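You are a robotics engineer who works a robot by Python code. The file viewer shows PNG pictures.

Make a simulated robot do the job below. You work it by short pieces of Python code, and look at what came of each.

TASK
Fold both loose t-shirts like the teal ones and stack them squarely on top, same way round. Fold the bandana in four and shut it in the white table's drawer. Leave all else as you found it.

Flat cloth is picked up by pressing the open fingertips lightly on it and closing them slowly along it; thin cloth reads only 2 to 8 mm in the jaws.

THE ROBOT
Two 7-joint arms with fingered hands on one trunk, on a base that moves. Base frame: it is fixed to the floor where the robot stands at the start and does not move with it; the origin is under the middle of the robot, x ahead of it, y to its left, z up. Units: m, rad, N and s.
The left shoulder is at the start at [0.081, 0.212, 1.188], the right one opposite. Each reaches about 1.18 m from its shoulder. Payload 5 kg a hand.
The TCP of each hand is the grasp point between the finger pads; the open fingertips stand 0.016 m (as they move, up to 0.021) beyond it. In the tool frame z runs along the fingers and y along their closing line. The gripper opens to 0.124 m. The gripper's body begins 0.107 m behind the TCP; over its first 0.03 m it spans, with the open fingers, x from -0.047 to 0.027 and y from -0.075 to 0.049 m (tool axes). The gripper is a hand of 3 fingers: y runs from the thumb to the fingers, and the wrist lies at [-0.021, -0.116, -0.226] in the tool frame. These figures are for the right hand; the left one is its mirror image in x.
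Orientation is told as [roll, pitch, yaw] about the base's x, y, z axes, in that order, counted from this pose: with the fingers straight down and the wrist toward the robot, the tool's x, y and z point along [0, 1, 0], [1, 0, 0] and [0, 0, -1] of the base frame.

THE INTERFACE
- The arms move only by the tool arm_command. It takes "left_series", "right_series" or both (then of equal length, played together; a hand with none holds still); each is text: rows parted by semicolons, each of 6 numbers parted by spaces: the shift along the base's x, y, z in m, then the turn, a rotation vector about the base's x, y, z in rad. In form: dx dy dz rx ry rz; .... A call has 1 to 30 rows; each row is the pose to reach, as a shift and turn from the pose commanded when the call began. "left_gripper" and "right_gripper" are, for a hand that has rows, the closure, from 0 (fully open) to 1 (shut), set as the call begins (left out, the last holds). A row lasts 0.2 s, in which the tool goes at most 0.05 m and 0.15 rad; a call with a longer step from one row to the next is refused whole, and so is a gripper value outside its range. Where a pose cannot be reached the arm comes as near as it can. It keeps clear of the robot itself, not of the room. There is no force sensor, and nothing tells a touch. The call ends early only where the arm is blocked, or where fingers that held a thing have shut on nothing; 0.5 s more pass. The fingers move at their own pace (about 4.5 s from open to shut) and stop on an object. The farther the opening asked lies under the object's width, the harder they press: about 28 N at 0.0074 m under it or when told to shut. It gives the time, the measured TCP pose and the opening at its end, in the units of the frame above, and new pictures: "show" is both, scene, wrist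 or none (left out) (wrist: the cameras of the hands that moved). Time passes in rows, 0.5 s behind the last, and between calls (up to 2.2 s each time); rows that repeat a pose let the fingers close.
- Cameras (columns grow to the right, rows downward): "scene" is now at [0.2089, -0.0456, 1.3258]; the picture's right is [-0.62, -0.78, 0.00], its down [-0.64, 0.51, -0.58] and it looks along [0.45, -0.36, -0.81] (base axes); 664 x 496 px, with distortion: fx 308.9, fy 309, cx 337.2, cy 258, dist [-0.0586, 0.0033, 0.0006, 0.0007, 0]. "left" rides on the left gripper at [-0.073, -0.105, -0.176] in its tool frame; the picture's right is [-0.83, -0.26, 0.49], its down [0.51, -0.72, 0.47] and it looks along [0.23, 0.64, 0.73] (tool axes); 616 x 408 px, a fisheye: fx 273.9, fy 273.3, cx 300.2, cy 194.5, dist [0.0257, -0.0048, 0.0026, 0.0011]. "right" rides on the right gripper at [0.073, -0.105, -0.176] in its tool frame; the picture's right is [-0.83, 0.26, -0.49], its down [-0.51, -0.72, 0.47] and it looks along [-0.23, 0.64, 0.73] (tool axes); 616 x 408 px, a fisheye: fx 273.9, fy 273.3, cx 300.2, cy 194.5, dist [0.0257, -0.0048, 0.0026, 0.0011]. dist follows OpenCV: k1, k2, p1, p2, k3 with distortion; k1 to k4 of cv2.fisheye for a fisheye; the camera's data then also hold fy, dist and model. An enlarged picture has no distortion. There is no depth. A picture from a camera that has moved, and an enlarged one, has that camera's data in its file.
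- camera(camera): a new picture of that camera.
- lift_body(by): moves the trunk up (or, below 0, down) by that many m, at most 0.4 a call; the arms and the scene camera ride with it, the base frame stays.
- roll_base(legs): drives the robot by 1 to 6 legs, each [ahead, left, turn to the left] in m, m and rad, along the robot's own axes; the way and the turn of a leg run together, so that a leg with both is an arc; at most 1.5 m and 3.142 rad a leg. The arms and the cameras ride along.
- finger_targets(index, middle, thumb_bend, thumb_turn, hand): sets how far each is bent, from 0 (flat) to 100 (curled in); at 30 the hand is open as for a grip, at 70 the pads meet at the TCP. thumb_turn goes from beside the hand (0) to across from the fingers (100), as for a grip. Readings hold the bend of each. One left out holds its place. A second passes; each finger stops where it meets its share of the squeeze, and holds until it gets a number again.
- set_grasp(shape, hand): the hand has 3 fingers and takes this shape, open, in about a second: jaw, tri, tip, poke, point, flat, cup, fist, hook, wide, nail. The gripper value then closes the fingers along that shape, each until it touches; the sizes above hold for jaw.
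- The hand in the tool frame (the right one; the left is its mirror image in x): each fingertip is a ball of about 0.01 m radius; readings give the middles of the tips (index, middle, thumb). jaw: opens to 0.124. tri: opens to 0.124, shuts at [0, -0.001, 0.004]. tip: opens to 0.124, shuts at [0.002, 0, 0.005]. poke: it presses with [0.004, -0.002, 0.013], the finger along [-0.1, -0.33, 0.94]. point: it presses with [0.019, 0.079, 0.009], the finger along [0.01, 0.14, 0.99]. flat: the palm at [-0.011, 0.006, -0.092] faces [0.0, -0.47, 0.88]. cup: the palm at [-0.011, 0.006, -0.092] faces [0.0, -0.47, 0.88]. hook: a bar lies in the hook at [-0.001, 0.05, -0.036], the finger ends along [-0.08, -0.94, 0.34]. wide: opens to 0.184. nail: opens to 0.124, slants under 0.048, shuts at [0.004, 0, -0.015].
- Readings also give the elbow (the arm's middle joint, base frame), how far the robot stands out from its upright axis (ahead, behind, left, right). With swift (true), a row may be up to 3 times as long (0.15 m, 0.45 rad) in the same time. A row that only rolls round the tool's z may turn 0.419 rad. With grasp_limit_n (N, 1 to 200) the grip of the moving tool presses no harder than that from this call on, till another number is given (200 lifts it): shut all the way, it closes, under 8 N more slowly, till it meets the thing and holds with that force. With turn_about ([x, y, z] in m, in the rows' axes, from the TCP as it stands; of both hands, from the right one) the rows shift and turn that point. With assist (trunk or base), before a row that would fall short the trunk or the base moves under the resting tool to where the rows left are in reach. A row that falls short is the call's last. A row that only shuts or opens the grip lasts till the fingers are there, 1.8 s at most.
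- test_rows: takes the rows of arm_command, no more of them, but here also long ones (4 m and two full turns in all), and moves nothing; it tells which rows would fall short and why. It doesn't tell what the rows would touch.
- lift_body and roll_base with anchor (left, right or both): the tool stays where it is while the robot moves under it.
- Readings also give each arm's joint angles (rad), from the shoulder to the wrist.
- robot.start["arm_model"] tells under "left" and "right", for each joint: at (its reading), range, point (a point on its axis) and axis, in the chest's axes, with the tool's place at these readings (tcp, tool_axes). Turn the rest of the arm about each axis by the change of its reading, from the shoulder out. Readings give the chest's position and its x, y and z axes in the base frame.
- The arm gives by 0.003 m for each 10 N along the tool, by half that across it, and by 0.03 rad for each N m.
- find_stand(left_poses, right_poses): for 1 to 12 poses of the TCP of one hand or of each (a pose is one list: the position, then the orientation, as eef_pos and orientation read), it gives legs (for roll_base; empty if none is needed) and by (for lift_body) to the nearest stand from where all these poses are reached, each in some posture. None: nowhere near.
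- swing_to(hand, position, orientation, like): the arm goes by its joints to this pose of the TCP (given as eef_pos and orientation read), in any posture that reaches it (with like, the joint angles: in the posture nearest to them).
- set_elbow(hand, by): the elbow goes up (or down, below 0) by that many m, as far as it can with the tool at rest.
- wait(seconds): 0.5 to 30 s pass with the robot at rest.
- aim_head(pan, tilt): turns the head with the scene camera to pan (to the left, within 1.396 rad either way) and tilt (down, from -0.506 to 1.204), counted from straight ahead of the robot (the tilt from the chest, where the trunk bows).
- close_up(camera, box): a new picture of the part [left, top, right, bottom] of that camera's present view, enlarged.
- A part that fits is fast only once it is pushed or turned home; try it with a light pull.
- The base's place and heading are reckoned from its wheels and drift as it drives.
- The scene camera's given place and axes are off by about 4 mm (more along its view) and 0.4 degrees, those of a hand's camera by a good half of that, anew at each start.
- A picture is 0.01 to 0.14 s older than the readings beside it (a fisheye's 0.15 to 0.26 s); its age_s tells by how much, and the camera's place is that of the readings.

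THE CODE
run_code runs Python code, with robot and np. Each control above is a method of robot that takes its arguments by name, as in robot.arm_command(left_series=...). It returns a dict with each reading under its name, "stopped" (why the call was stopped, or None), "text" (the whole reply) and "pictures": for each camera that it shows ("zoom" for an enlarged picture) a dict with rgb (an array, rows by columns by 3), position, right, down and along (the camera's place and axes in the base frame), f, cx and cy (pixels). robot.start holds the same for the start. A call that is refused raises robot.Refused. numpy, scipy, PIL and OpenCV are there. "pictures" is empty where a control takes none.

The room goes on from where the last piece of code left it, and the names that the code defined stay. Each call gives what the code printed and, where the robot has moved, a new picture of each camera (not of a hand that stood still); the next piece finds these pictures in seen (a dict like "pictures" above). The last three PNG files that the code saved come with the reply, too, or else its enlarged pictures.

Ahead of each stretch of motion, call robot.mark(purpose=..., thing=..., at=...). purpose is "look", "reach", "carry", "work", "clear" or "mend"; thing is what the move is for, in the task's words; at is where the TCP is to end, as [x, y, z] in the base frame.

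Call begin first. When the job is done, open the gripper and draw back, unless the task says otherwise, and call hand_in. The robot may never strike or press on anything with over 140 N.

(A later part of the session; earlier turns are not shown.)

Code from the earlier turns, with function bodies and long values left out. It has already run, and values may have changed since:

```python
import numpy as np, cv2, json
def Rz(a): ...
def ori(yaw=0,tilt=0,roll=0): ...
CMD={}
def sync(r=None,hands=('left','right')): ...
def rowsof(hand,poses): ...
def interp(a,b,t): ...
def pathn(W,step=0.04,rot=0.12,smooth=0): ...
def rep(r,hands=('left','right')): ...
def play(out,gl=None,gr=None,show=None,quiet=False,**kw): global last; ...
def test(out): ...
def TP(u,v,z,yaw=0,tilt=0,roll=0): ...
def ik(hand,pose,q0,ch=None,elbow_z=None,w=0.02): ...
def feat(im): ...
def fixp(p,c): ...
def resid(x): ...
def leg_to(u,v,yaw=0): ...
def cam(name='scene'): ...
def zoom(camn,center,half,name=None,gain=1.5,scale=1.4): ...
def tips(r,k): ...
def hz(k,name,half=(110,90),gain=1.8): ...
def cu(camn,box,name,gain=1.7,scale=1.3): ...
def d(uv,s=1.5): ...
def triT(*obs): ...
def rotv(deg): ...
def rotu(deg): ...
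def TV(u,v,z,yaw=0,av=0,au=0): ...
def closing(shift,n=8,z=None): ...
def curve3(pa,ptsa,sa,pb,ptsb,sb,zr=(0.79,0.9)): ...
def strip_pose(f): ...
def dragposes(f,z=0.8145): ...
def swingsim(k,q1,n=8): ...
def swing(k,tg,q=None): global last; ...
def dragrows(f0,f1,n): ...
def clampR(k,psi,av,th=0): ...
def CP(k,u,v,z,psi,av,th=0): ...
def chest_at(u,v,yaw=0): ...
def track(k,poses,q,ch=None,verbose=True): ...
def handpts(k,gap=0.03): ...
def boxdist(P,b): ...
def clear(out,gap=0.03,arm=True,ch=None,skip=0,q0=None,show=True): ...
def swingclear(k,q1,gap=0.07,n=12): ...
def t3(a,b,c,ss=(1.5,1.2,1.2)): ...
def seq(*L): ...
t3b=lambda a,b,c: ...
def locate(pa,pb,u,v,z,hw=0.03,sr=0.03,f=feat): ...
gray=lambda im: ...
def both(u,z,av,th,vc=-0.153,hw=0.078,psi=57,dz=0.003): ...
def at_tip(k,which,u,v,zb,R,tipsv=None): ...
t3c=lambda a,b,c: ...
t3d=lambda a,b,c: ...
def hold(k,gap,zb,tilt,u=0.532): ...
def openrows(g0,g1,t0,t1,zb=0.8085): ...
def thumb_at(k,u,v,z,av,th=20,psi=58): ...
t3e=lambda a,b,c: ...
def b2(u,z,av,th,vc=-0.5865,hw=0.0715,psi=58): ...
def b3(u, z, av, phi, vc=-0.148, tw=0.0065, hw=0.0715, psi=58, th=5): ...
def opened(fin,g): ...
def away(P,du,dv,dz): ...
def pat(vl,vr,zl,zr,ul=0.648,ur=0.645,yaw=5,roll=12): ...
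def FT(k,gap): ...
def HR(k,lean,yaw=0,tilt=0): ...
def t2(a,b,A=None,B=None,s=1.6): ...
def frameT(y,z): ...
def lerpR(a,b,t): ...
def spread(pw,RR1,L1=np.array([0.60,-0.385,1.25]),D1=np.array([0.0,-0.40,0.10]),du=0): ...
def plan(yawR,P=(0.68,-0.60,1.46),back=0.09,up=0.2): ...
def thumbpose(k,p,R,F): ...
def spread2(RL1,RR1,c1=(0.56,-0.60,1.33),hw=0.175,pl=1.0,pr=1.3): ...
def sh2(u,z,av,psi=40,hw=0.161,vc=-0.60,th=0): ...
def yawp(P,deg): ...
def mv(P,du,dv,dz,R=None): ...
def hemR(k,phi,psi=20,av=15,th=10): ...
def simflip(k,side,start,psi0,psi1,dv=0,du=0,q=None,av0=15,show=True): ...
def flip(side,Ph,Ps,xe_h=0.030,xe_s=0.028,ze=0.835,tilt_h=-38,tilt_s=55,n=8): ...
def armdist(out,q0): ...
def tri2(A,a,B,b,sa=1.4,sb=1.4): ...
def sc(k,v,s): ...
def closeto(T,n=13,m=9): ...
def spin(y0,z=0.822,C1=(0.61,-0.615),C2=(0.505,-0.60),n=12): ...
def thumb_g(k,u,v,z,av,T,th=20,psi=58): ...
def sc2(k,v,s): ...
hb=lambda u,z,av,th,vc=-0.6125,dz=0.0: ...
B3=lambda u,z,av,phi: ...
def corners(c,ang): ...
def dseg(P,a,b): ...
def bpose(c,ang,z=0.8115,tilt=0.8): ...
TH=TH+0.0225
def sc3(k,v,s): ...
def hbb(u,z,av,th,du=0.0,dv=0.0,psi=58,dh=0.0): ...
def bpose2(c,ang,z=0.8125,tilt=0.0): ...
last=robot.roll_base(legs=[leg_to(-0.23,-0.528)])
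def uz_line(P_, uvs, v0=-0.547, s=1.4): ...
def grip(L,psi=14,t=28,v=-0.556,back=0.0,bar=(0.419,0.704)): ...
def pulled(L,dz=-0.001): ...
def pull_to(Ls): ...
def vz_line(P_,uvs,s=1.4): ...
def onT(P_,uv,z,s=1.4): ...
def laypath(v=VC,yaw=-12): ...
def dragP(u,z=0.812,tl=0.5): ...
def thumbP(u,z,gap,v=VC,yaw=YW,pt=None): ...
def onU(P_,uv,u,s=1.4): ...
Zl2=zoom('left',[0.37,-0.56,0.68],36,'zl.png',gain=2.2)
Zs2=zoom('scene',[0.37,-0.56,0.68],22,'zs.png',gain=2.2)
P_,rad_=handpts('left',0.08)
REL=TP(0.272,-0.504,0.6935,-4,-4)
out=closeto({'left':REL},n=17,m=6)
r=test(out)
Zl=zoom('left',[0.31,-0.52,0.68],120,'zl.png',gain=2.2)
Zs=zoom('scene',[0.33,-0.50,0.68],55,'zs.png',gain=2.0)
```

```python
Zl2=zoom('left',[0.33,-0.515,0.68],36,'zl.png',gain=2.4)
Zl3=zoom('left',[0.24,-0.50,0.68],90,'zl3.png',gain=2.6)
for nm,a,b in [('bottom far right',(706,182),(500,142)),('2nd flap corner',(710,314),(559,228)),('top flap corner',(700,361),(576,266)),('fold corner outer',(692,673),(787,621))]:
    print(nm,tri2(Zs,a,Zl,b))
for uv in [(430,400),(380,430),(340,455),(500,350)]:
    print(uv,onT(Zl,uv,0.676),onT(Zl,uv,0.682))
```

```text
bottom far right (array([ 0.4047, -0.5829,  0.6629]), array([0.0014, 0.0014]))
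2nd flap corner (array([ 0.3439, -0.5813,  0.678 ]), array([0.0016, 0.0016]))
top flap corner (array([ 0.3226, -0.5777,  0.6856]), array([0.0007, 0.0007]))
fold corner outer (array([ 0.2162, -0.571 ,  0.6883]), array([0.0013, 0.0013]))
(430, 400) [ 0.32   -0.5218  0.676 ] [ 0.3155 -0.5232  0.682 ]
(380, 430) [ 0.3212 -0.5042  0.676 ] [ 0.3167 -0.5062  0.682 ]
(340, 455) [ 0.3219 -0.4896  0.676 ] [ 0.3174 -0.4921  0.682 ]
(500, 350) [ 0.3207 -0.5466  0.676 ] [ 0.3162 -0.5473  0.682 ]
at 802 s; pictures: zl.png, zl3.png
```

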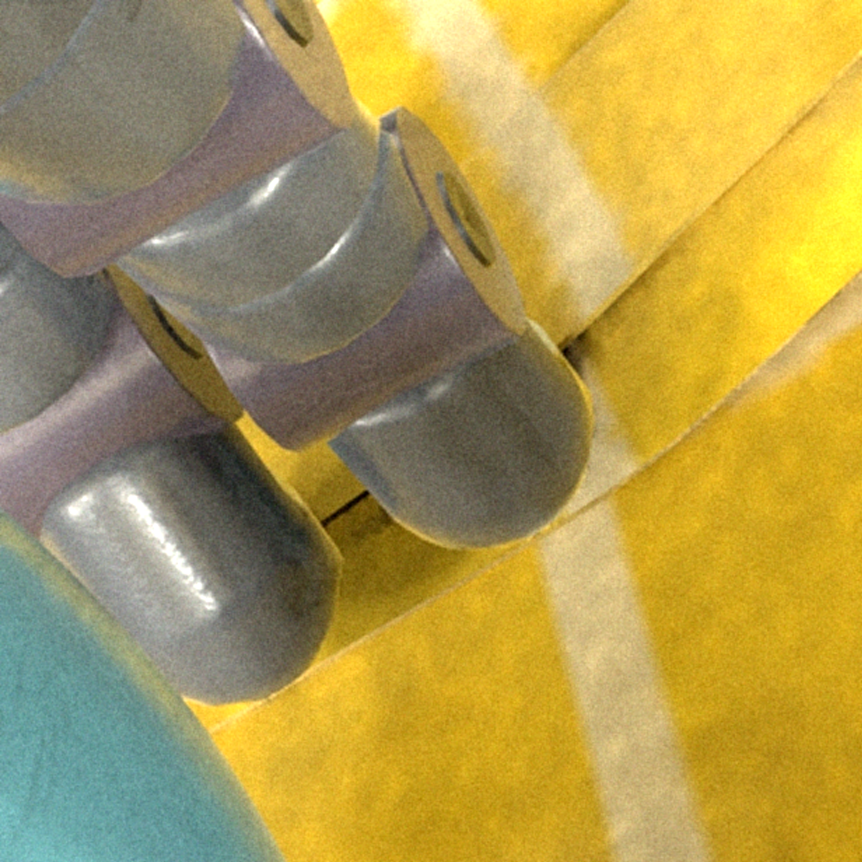

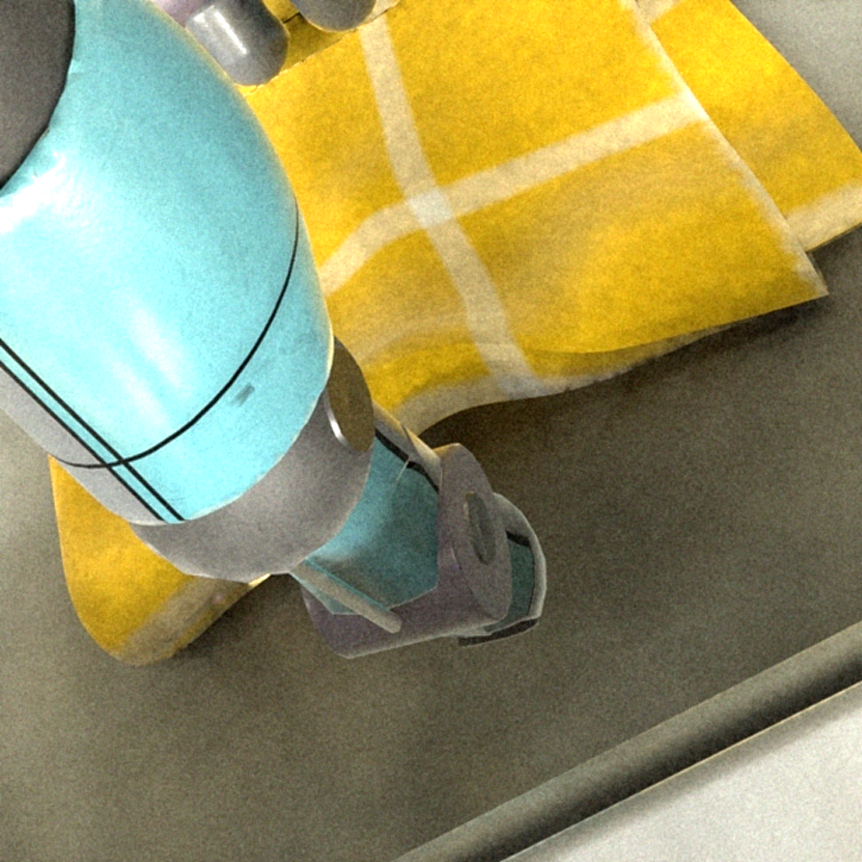

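```python
W=[TP(0.273,-0.504,0.715,-6,-3),TP(0.280,-0.505,0.728,-45,0),TP(0.283,-0.505,0.712,-90,1.0)]
out=pathn({'left':W},step=0.022,rot=0.145)
print(len(out['left'])); clear(out,gap=0.10)
SW=[TP(0.288,-0.505,0.687,-90,1),TP(0.385,-0.505,0.687,-90,1)]
o3=pathn({'left':W+SW},step=0.03,rot=0.145); clear(o3,gap=0.10)
r=test(o3)
q=np.array(last['left_joint angles'])
for P in o3['left'][::2]:
    res=ik('left',P,q); q=res[0]; print(np.round(q,2))
o2={'left':out['left'],'right':[CMD['right']]*len(out['left'])}
armdist(o2,{k:np.array(last[k+'_joint angles']) for k in ('left','right')})
```

```text
12
left clear {'dfront': (0.029, 0, 8), 'dfloor': (0.026, 11, 2)} ik worst 0.0 q end [ 1.31  0.73 -1.74  1.78  1.43 -0.58 -0.65]
left clear {'dfront': (0.029, 0, 8), 'dfloor': (0.001, 16, 2), 'table': (0.009, 16, 11)} ik worst 0.0 q end [ 1.29  0.6  -1.64  1.47  1.7  -0.66 -0.97]
17 rows: every row is in reach
left fingertips at the last pose, as now bent (base frame): [[0.446, -0.509, 0.684], [0.47, -0.504, 0.684], [0.434, -0.389, 0.684]]
[ 0.77  0.63 -1.25  2.02  0.1  -1.33  1.21]
[ 0.84  0.7  -1.3   2.03  0.2  -1.13  1.01]
[ 0.93  0.75 -1.38  2.01  0.34 -0.94  0.77]
[ 1.05  0.78 -1.48  1.97  0.55 -0.75  0.48]
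[ 1.19  0.78 -1.62  1.9   0.85 -0.6   0.11]
[ 1.26  0.75 -1.68  1.82  1.24 -0.57 -0.4 ]
[ 1.24  0.71 -1.68  1.72  1.44 -0.59 -0.71]
[ 1.25  0.66 -1.63  1.6   1.56 -0.64 -0.85]
[ 1.26  0.61 -1.59  1.47  1.67 -0.69 -0.97]
arm distance (0.092, 0)
at 802 s; pictures: scene
```

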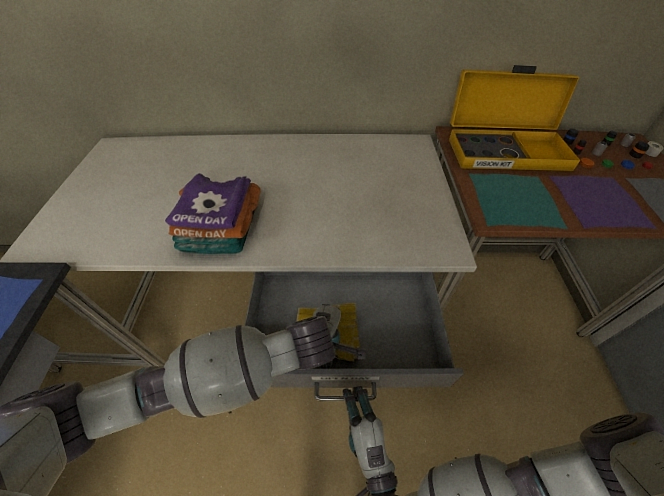

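```python
robot.mark(purpose='mend',thing="the bandana's turned-back hem",at=[float(x) for x in SW[-1][0]])
play(out)
print(last['stopped'],tips(last,'left'))
Zl=zoom('left',[0.32,-0.50,0.68],105,'zl.png',gain=2.2)
Zs=zoom('scene',[0.31,-0.50,0.68],55,'zs.png',gain=2.0)
```

```text
left T [ 0.281  -0.5049  0.7127] err [-0.0019 -0.0002  0.0007] rot 0.003 gap 0.0994 bend [38.0, 38.0, 38.0, 99.0] q [1.4, 0.714, -1.861, 1.784, 1.466, -0.499, -0.628] elbow [ 0.15 -0.03  1.15]
None [[ 0.2716 -0.5641  0.7081]
 [ 0.2967 -0.5646  0.7083]
 [ 0.2814 -0.4435  0.7092]]
at 804 s; pictures: scene, left, zl.png, zs.png
```

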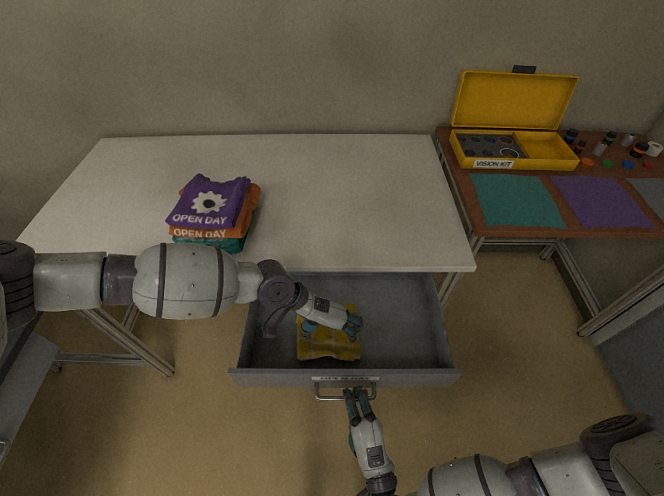

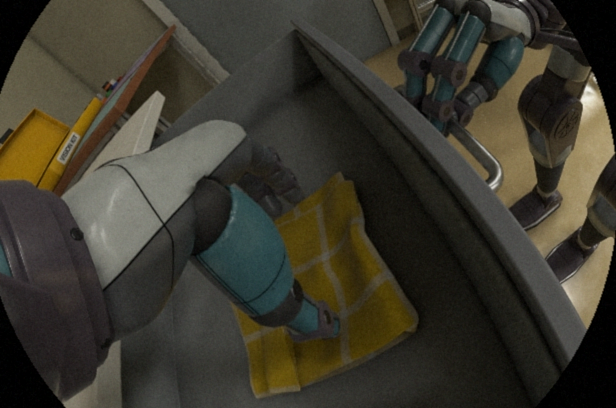

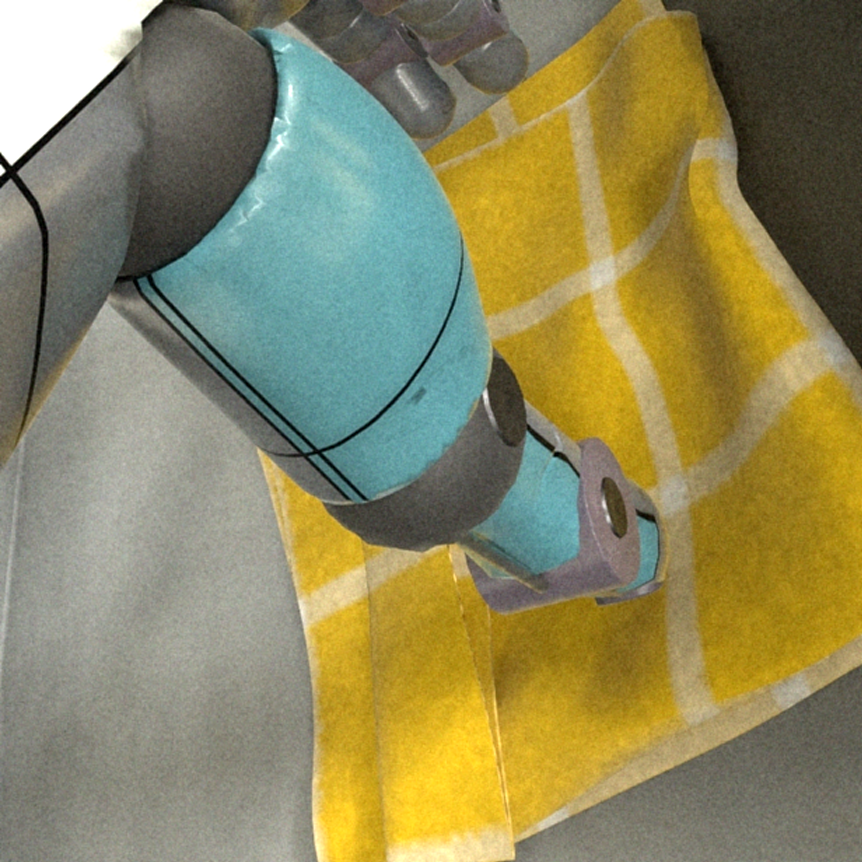

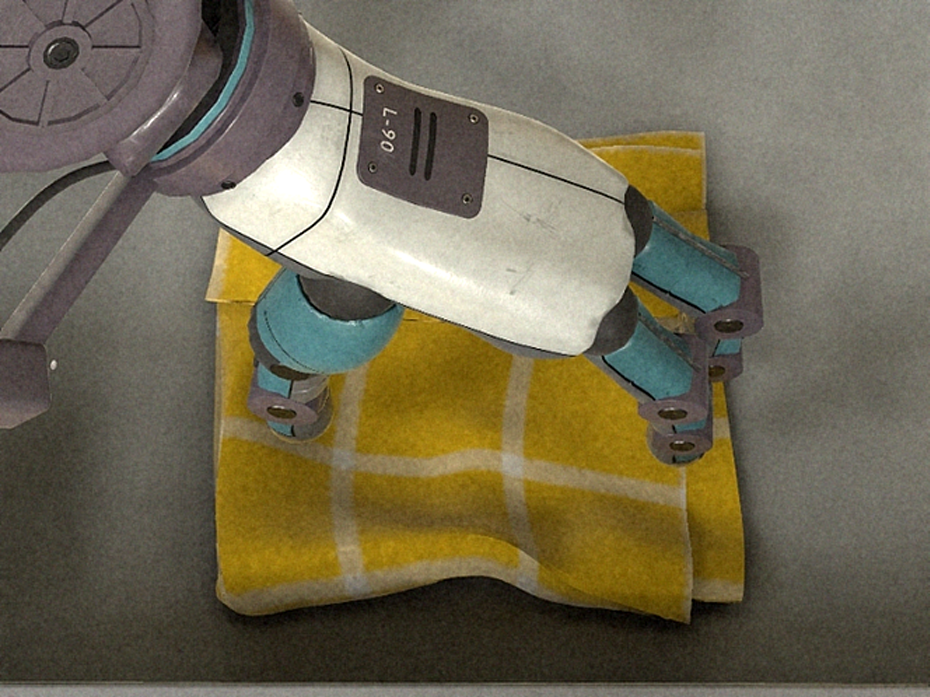

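```python
for nm,a,b in [('left flap corner',(206,300),(513,858)),('cross L',(343,460),(670,495)),('cross R',(513,464),(600,272)),('left edge stripe',(223,425),(700,718)),('right edge stripe',(686,497),(578,98)),('hump',(527,560),(708,150)),('fold L',(356,590),(832,352))]:
    print(nm,tri2(Zs,a,Zl,b))
```

```text
left flap corner (array([ 0.3399, -0.4061,  0.6601]), array([0.0013, 0.0013]))
cross L (array([ 0.2806, -0.458 ,  0.6593]), array([0.0003, 0.0003]))
cross R (array([ 0.2768, -0.5153,  0.6642]), array([0.0002, 0.0002]))
left edge stripe (array([ 0.2916, -0.4163,  0.6601]), array([0.0007, 0.0007]))
right edge stripe (array([ 0.2654, -0.5729,  0.6622]), array([0.0009, 0.0009]))
hump (array([ 0.2344, -0.52  ,  0.6856]), array([0.0016, 0.0016]))
fold L (array([ 0.2299, -0.4658,  0.6759]), array([0.0001, 0.0001]))
at 804 s; pictures: none, as the robot has not moved
```

```python
for nm,a,b in [('cross R',(430,207),(600,272)),('right edge stripe',(698,107),(578,98)),('hump',(500,355),(708,150)),('outer corner',(827,294),(694,14))]:
    print(nm,tri2(Zl3,a,Zl,b))
Zl4=zoom('left',[0.33,-0.43,0.68],45,'zl4.png',gain=2.2)
for z in (0.675,0.685,0.695):
    print(z,onT(Zl,(513,858),z),onT(Zs,(206,300),z), 'edge at stripe L',onT(Zl,(452,548),z))
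```

```text
cross R (array([ 0.2754, -0.5128,  0.6689]), array([0.0002, 0.0002]))
right edge stripe (array([ 0.264 , -0.5698,  0.6658]), array([0.0004, 0.0004]))
hump (array([ 0.2338, -0.5181,  0.6881]), array([0.0012, 0.0012]))
outer corner (array([ 0.2209, -0.5699,  0.6717]), array([0.0004, 0.0004]))
0.675 [ 0.3325 -0.405   0.675 ] [ 0.3313 -0.4089  0.675 ] edge at stripe L [ 0.3323 -0.4636  0.675 ]
0.685 [ 0.3266 -0.4045  0.685 ] [ 0.3264 -0.4104  0.685 ] edge at stripe L [ 0.3264 -0.4604  0.685 ]
0.695 [ 0.3207 -0.4041  0.695 ] [ 0.3215 -0.4119  0.695 ] edge at stripe L [ 0.3205 -0.4572  0.695 ]
at 804 s; pictures: zl4.png
```

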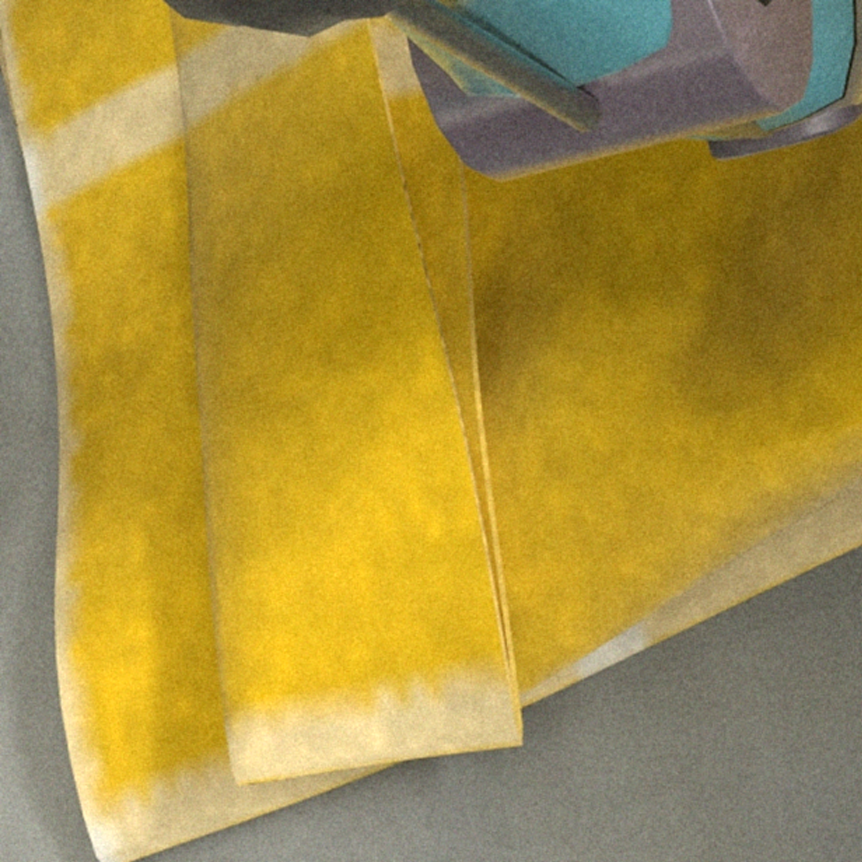

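```python
ZS=0.6842
out={'left':[TP(0.283,-0.505,0.698,-90,1),TP(0.284,-0.505,0.688,-90,1),TP(0.287,-0.505,ZS,-90,1)]+[TP(u,-0.505,ZS,-90,1) for u in (0.296,0.306,0.316,0.326,0.334)]}
play(out)
print(last['stopped'],tips(last,'left'))
Zl=zoom('left',[0.335,-0.50,0.675],110,'zl.png',gain=2.2)
Zs=zoom('scene',[0.32,-0.50,0.68],55,'zs.png',gain=2.0)
```

```text
left T [ 0.3325 -0.505   0.686 ] err [-0.0015 -0.0002  0.0018] rot 0.003 gap 0.0996 bend [38.0, 37.0, 39.0, 98.0] q [1.367, 0.648, -1.812, 1.604, 1.66, -0.527, -0.85] elbow [ 0.16 -0.06  1.13]
None [[ 0.323  -0.5642  0.6814]
 [ 0.3488 -0.5652  0.6815]
 [ 0.3328 -0.4436  0.6825]]
at 806 s; pictures: scene, left, zl.png, zs.png
```

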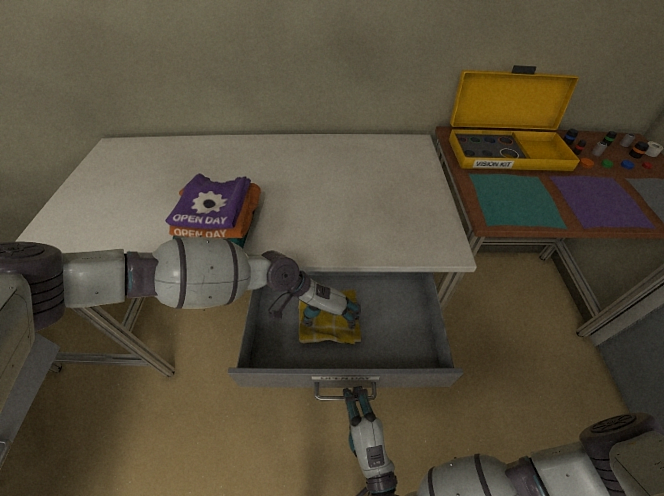

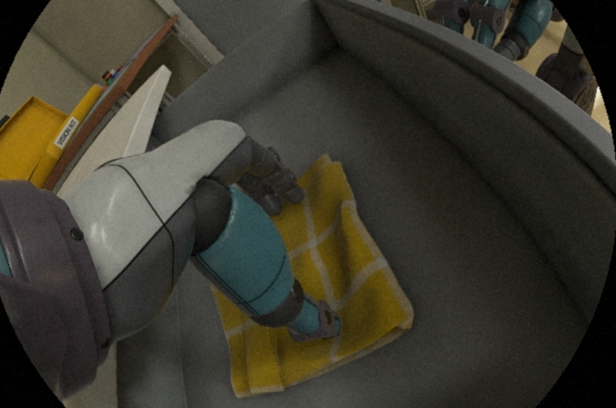

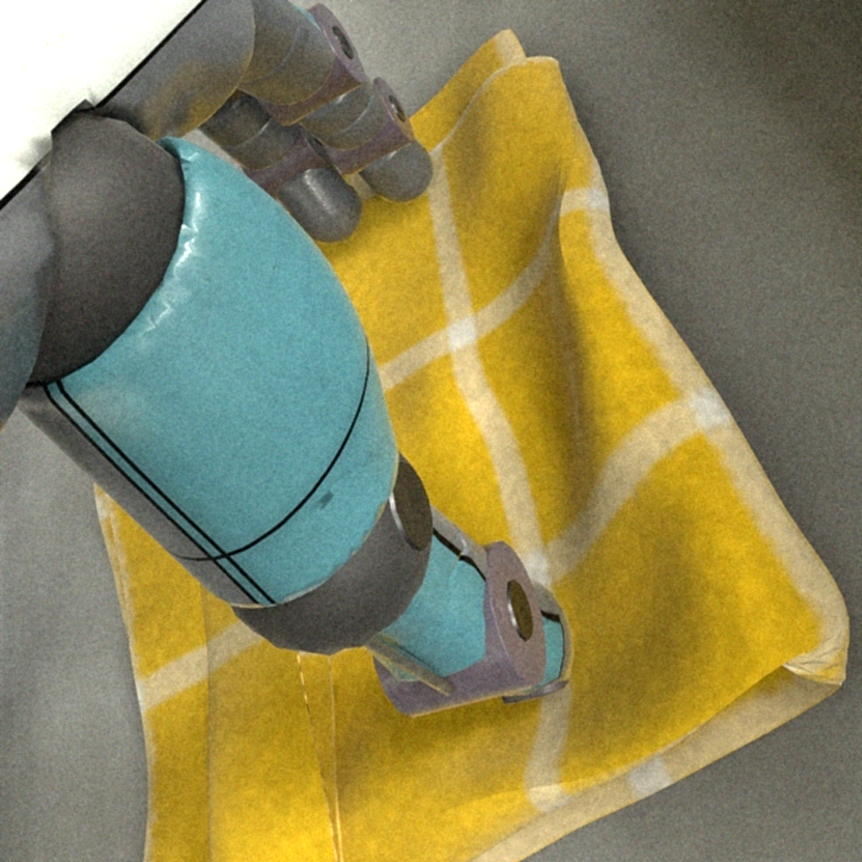

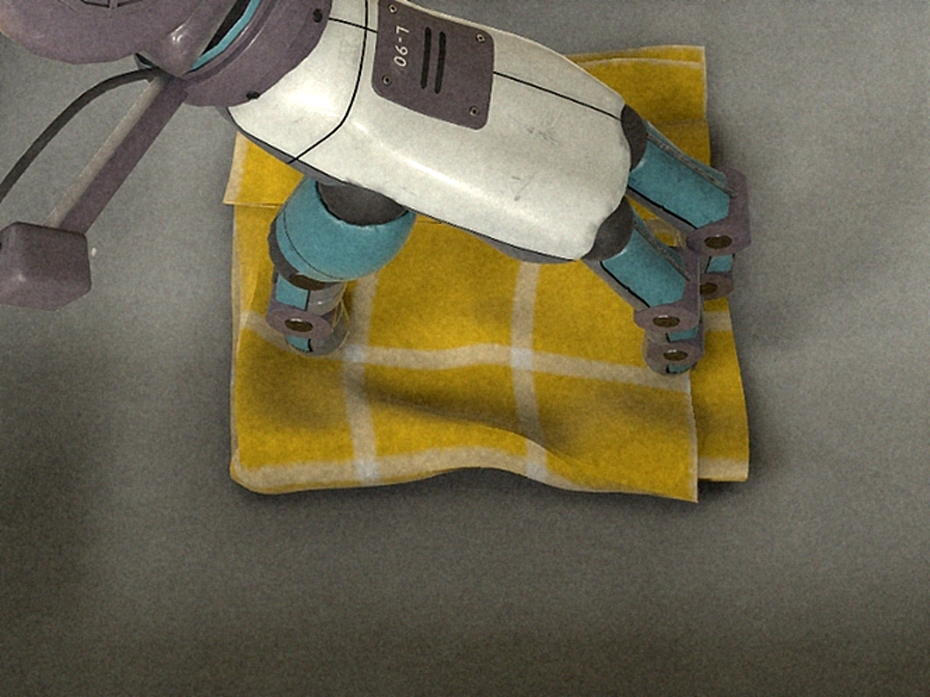

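```python
out={'left':[TP(u,-0.505,ZS,-90,1) for u in (0.326,0.312,0.296,0.282,0.274)]}
ZB=0.6888
out['left']+=[TP(0.273,-0.505,ZB+0.001,-90,1.3),TP(0.276,-0.505,ZB,-90,1.3)]+[TP(u,-0.505,ZB,-90,1.3) for u in (0.283,0.291,0.299,0.307,0.314)]
clear(out,gap=0.1)
play(out)
print(last['stopped'],tips(last,'left'))
Zl=zoom('left',[0.315,-0.50,0.675],110,'zl.png',gain=2.2)
Zs=zoom('scene',[0.31,-0.50,0.68],55,'zs.png',gain=2.0)
```

```text
left clear {'dfloor': (-0.002, 0, 2)} ik worst 0.0 q end [ 1.37  0.67 -1.83  1.66  1.6  -0.51 -0.79]
left T [ 0.3124 -0.5053  0.6895] err [-0.0015 -0.0006  0.0007] rot 0.006 gap 0.1 bend [38.0, 38.0, 37.0, 98.0] q [1.379, 0.672, -1.841, 1.665, 1.611, -0.496, -0.792] elbow [ 0.16 -0.04  1.14]
None [[ 0.303  -0.5646  0.6856]
 [ 0.3288 -0.5656  0.6857]
 [ 0.3125 -0.4444  0.6837]]
at 809 s; pictures: scene, left, zl.png, zs.png
```

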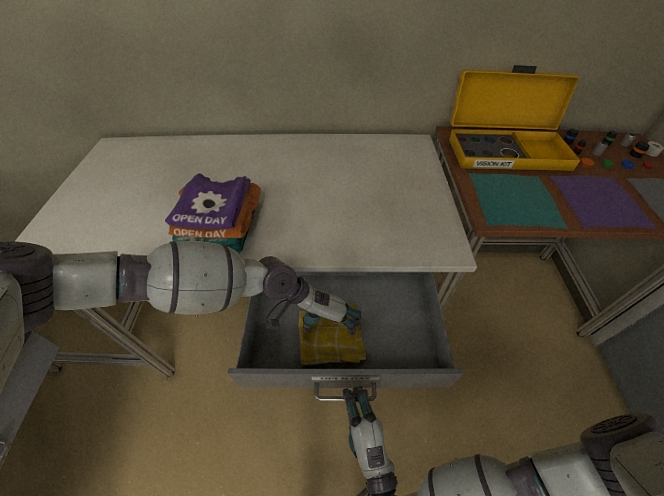

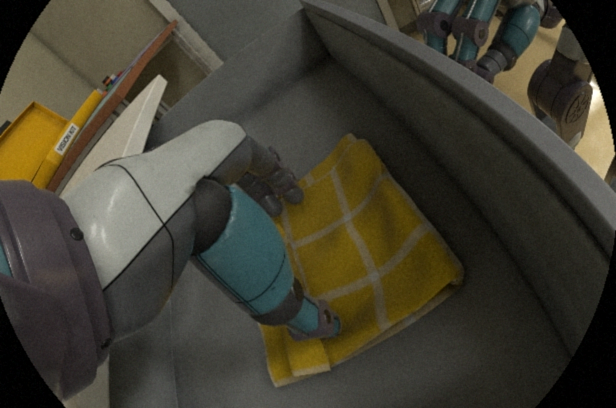

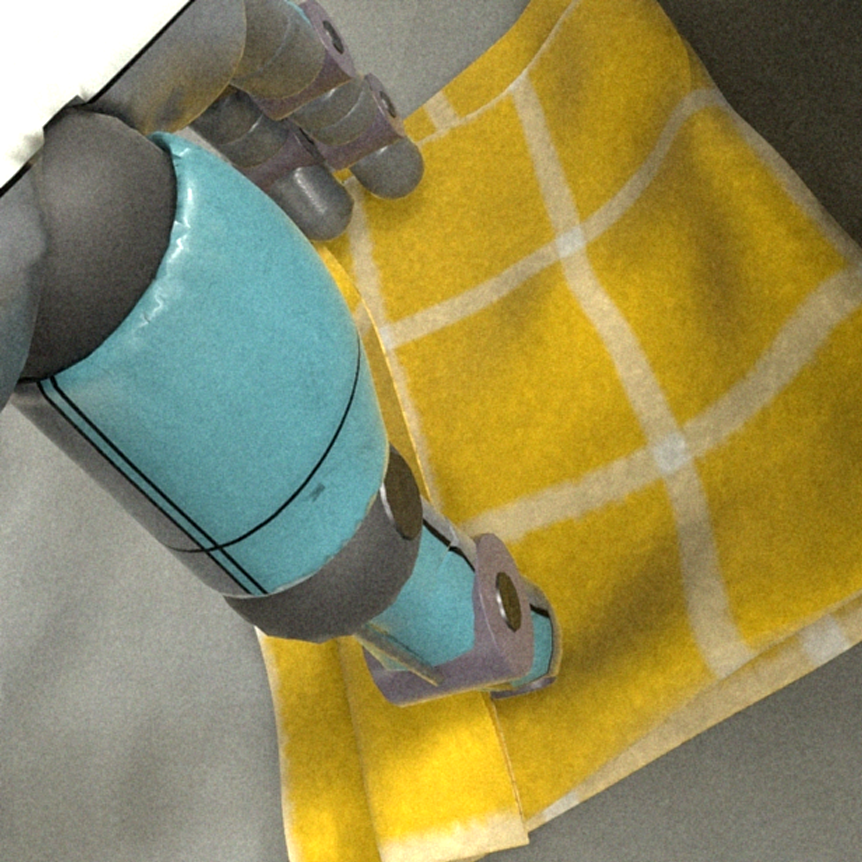

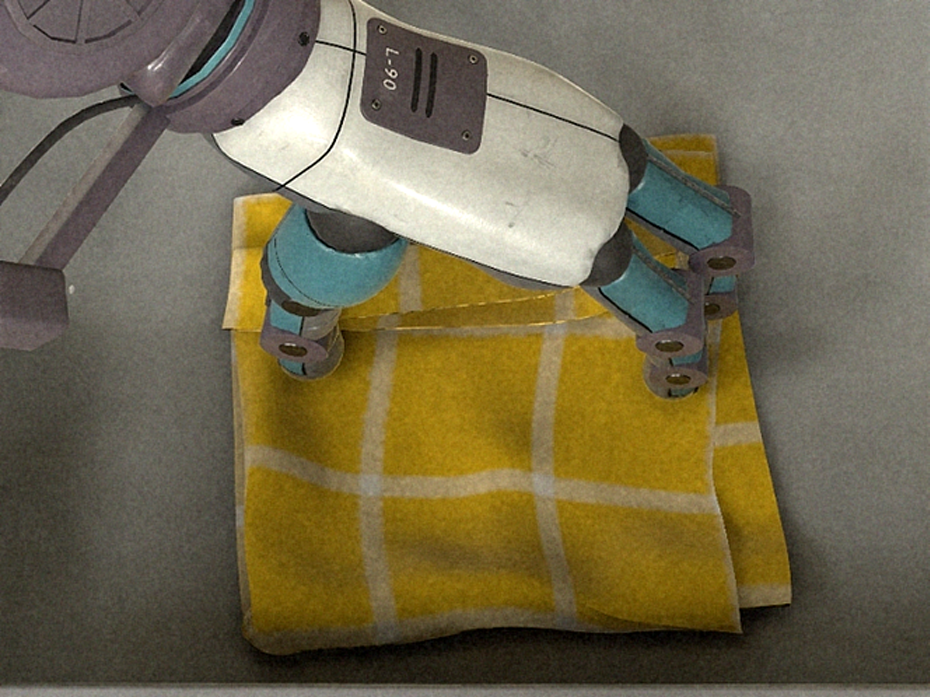

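```python
out={'left':[TP(u,-0.505,ZB,-90,1.3) for u in (0.321,0.329,0.337,0.345,0.352)]}
play(out)
print(last['stopped'],tips(last,'left'))
Zl=zoom('left',[0.345,-0.50,0.675],110,'zl.png',gain=2.2)
Zs=zoom('scene',[0.31,-0.50,0.68],55,'zs.png',gain=2.0)
```

```text
left T [ 0.3505 -0.5049  0.6896] err [-0.0015 -0.0002  0.0008] rot 0.006 gap 0.1 bend [38.0, 38.0, 37.0, 98.0] q [1.361, 0.639, -1.778, 1.566, 1.712, -0.553, -0.911] elbow [ 0.16 -0.06  1.13]
None [[ 0.341  -0.5642  0.6857]
 [ 0.3668 -0.5652  0.6858]
 [ 0.3505 -0.444   0.6838]]
at 811 s; pictures: scene, left, zl.png, zs.png
```

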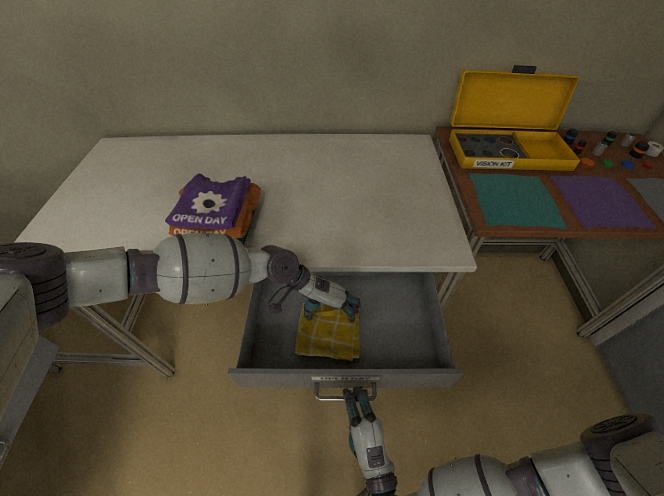

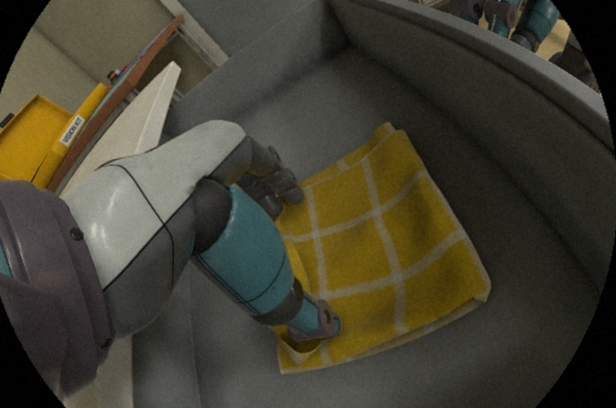

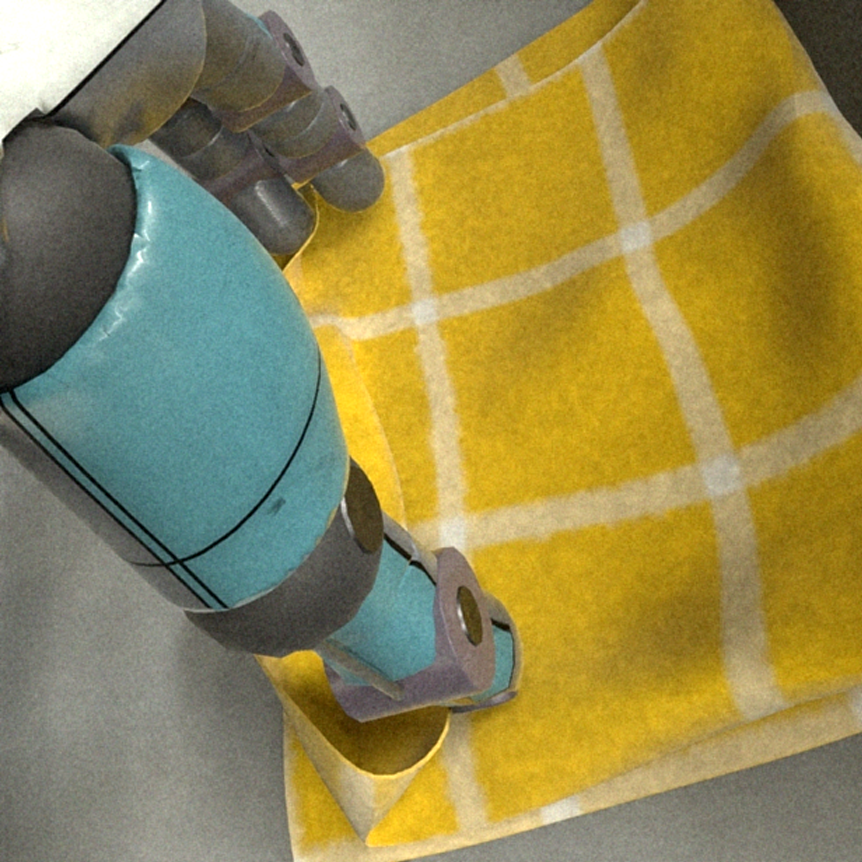

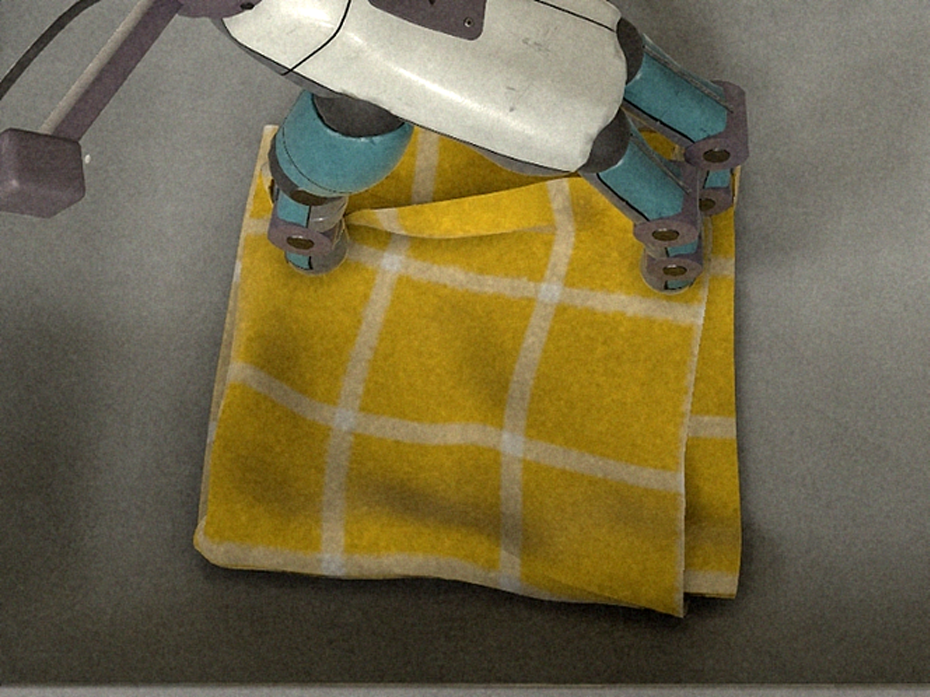

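```python
Zl2=zoom('left',[0.36,-0.555,0.68],35,'zl.png',gain=2.4)
Zs2=zoom('scene',[0.36,-0.56,0.68],24,'zs.png',gain=2.2)
Zl3=zoom('left',[0.37,-0.44,0.675],55,'zl3.png',gain=2.2)
for uv in [(265,126),(195,545),(683,616),(738,597),(392,262),(548,293)]: print(uv,onT(Zs,uv,0.67))
```

```text
(265, 126) [ 0.4    -0.4248  0.67  ]
(195, 545) [ 0.2461 -0.4132  0.67  ]
(683, 616) [ 0.2234 -0.5698  0.67  ]
(738, 597) [ 0.2295 -0.5874  0.67  ]
(392, 262) [ 0.3465 -0.4726  0.67  ]
(548, 293) [ 0.3349 -0.5266  0.67  ]
at 811 s; pictures: zl.png, zs.png, zl3.png
```

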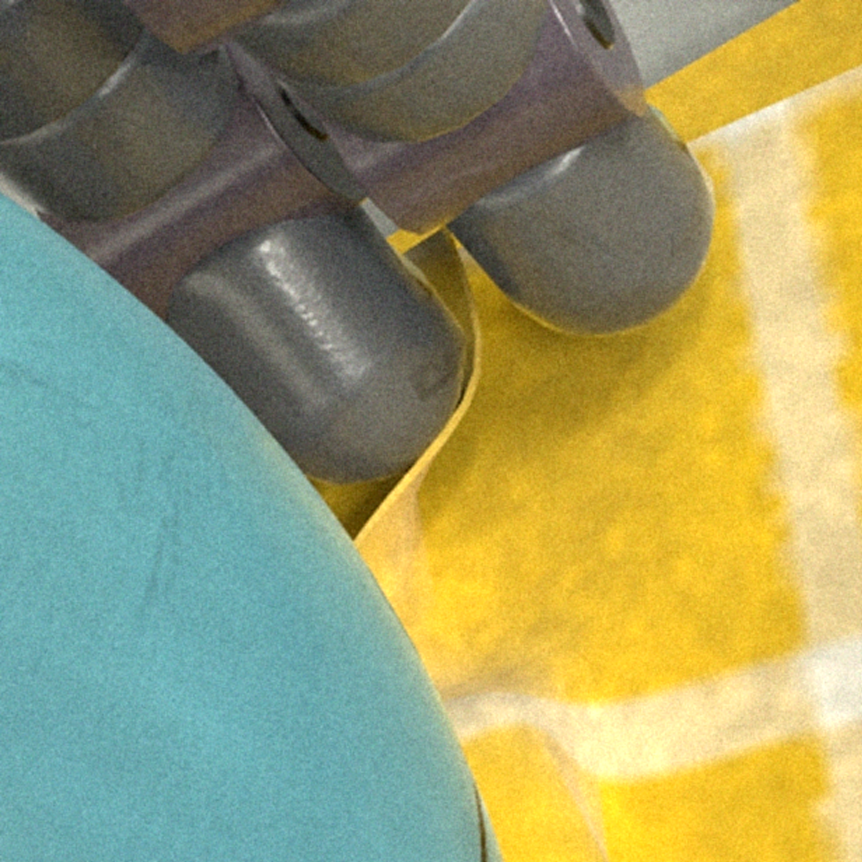

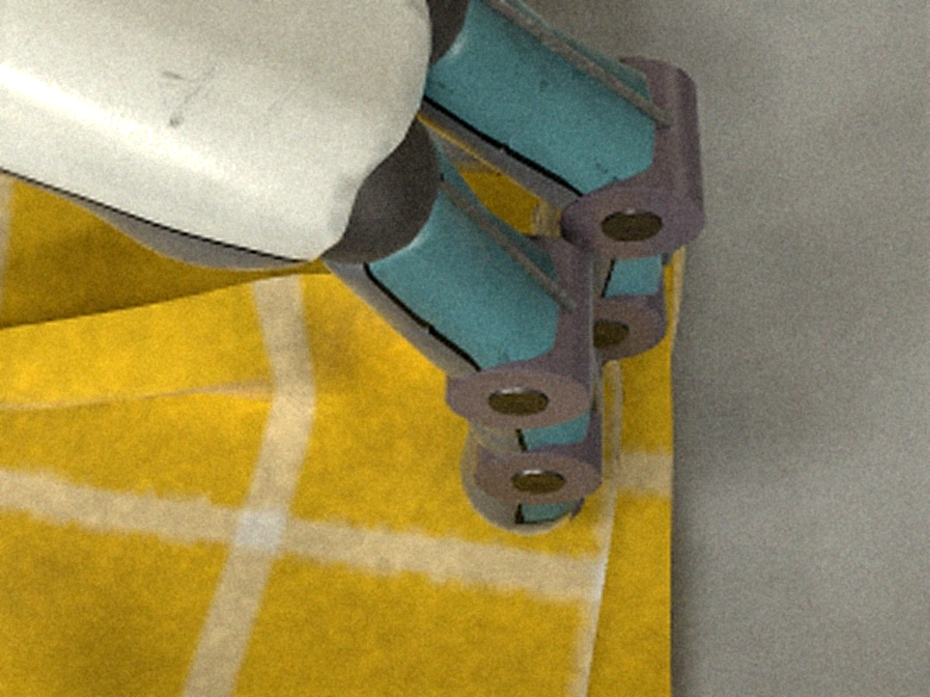

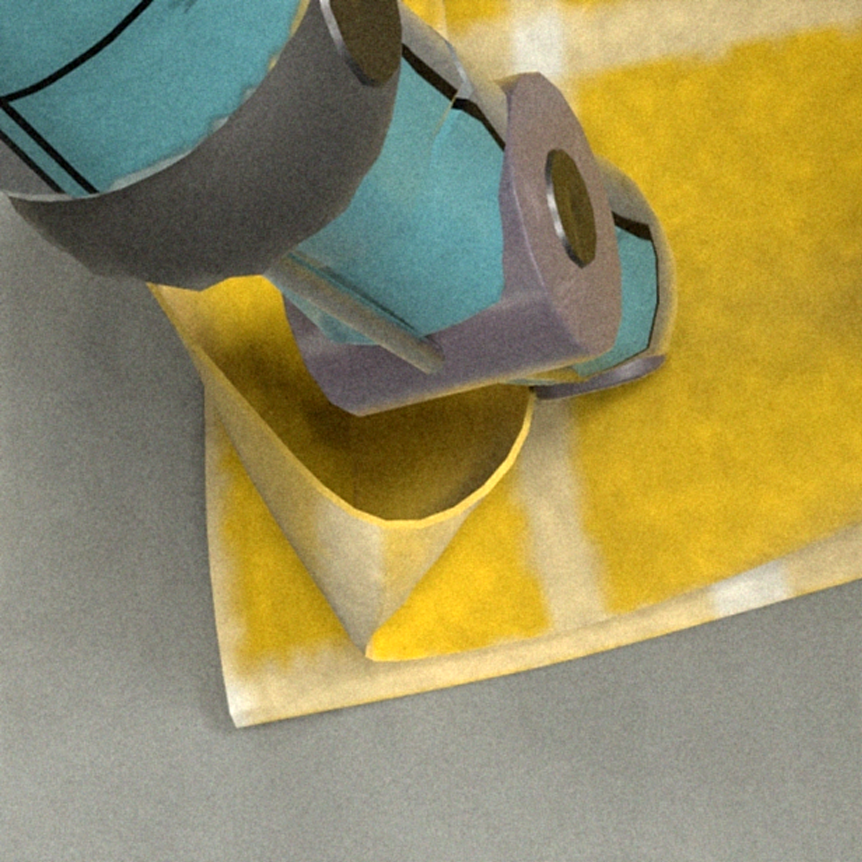

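```python
sg=1 if (Rz(-TH)@ori(-90,1.3,5))[0,2]>0 else -1
print(sg,(Rz(-TH)@ori(-90,1.3,5*sg))[:,2])
out={'left':[TP(u,-0.505,ZB+dz,-90,1.3,sg*rl) for u,rl,dz in ((0.359,1,0),(0.367,2.5,0),(0.375,4,0.0003),(0.383,5.5,0.0006),(0.391,7,0.001),(0.397,8,0.0014))]}
res=clear(out,gap=0.1)
r=test(out)
```

```text
1 [ 0.0872 -0.0226 -0.9959]
left clear {'table': (0.014, 5, 11), 'dfloor': (0.002, 0, 2)} ik worst 0.0 q end [ 1.38  0.62 -1.78  1.53  1.62 -0.47 -0.91]
6 rows: every row is in reach
left fingertips at the last pose, as now bent (base frame): [[0.458, -0.506, 0.686], [0.483, -0.503, 0.69], [0.447, -0.387, 0.686]]
at 811 s; pictures: scene
```

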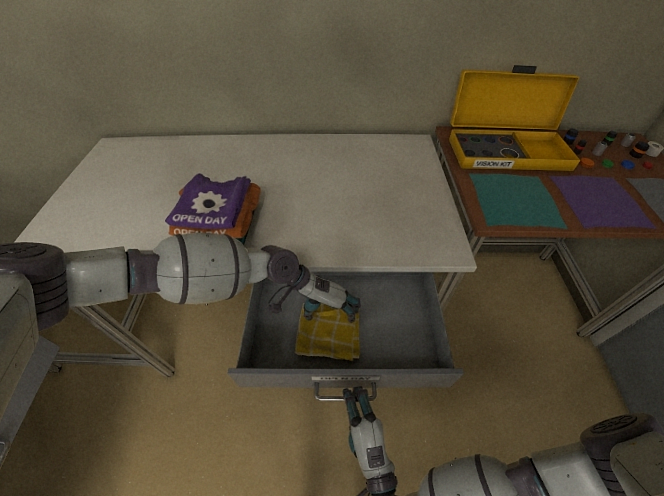

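```python
play(out)
print(last['stopped'],tips(last,'left'))
Zl=zoom('left',[0.365,-0.50,0.675],110,'zl.png',gain=2.2)
Zs=zoom('scene',[0.33,-0.50,0.68],55,'zs.png',gain=2.0)
```

```text
left T [ 0.3953 -0.505   0.6904] err [-0.0017 -0.0003  0.0002] rot 0.005 gap 0.1 bend [38.0, 38.0, 37.0, 98.0] q [1.382, 0.621, -1.792, 1.532, 1.616, -0.473, -0.904] elbow [ 0.17 -0.07  1.14]
None [[ 0.3866 -0.5643  0.6847]
 [ 0.4122 -0.5652  0.6884]
 [ 0.396  -0.444   0.6852]]
at 812 s; pictures: scene, left, zl.png, zs.png
```

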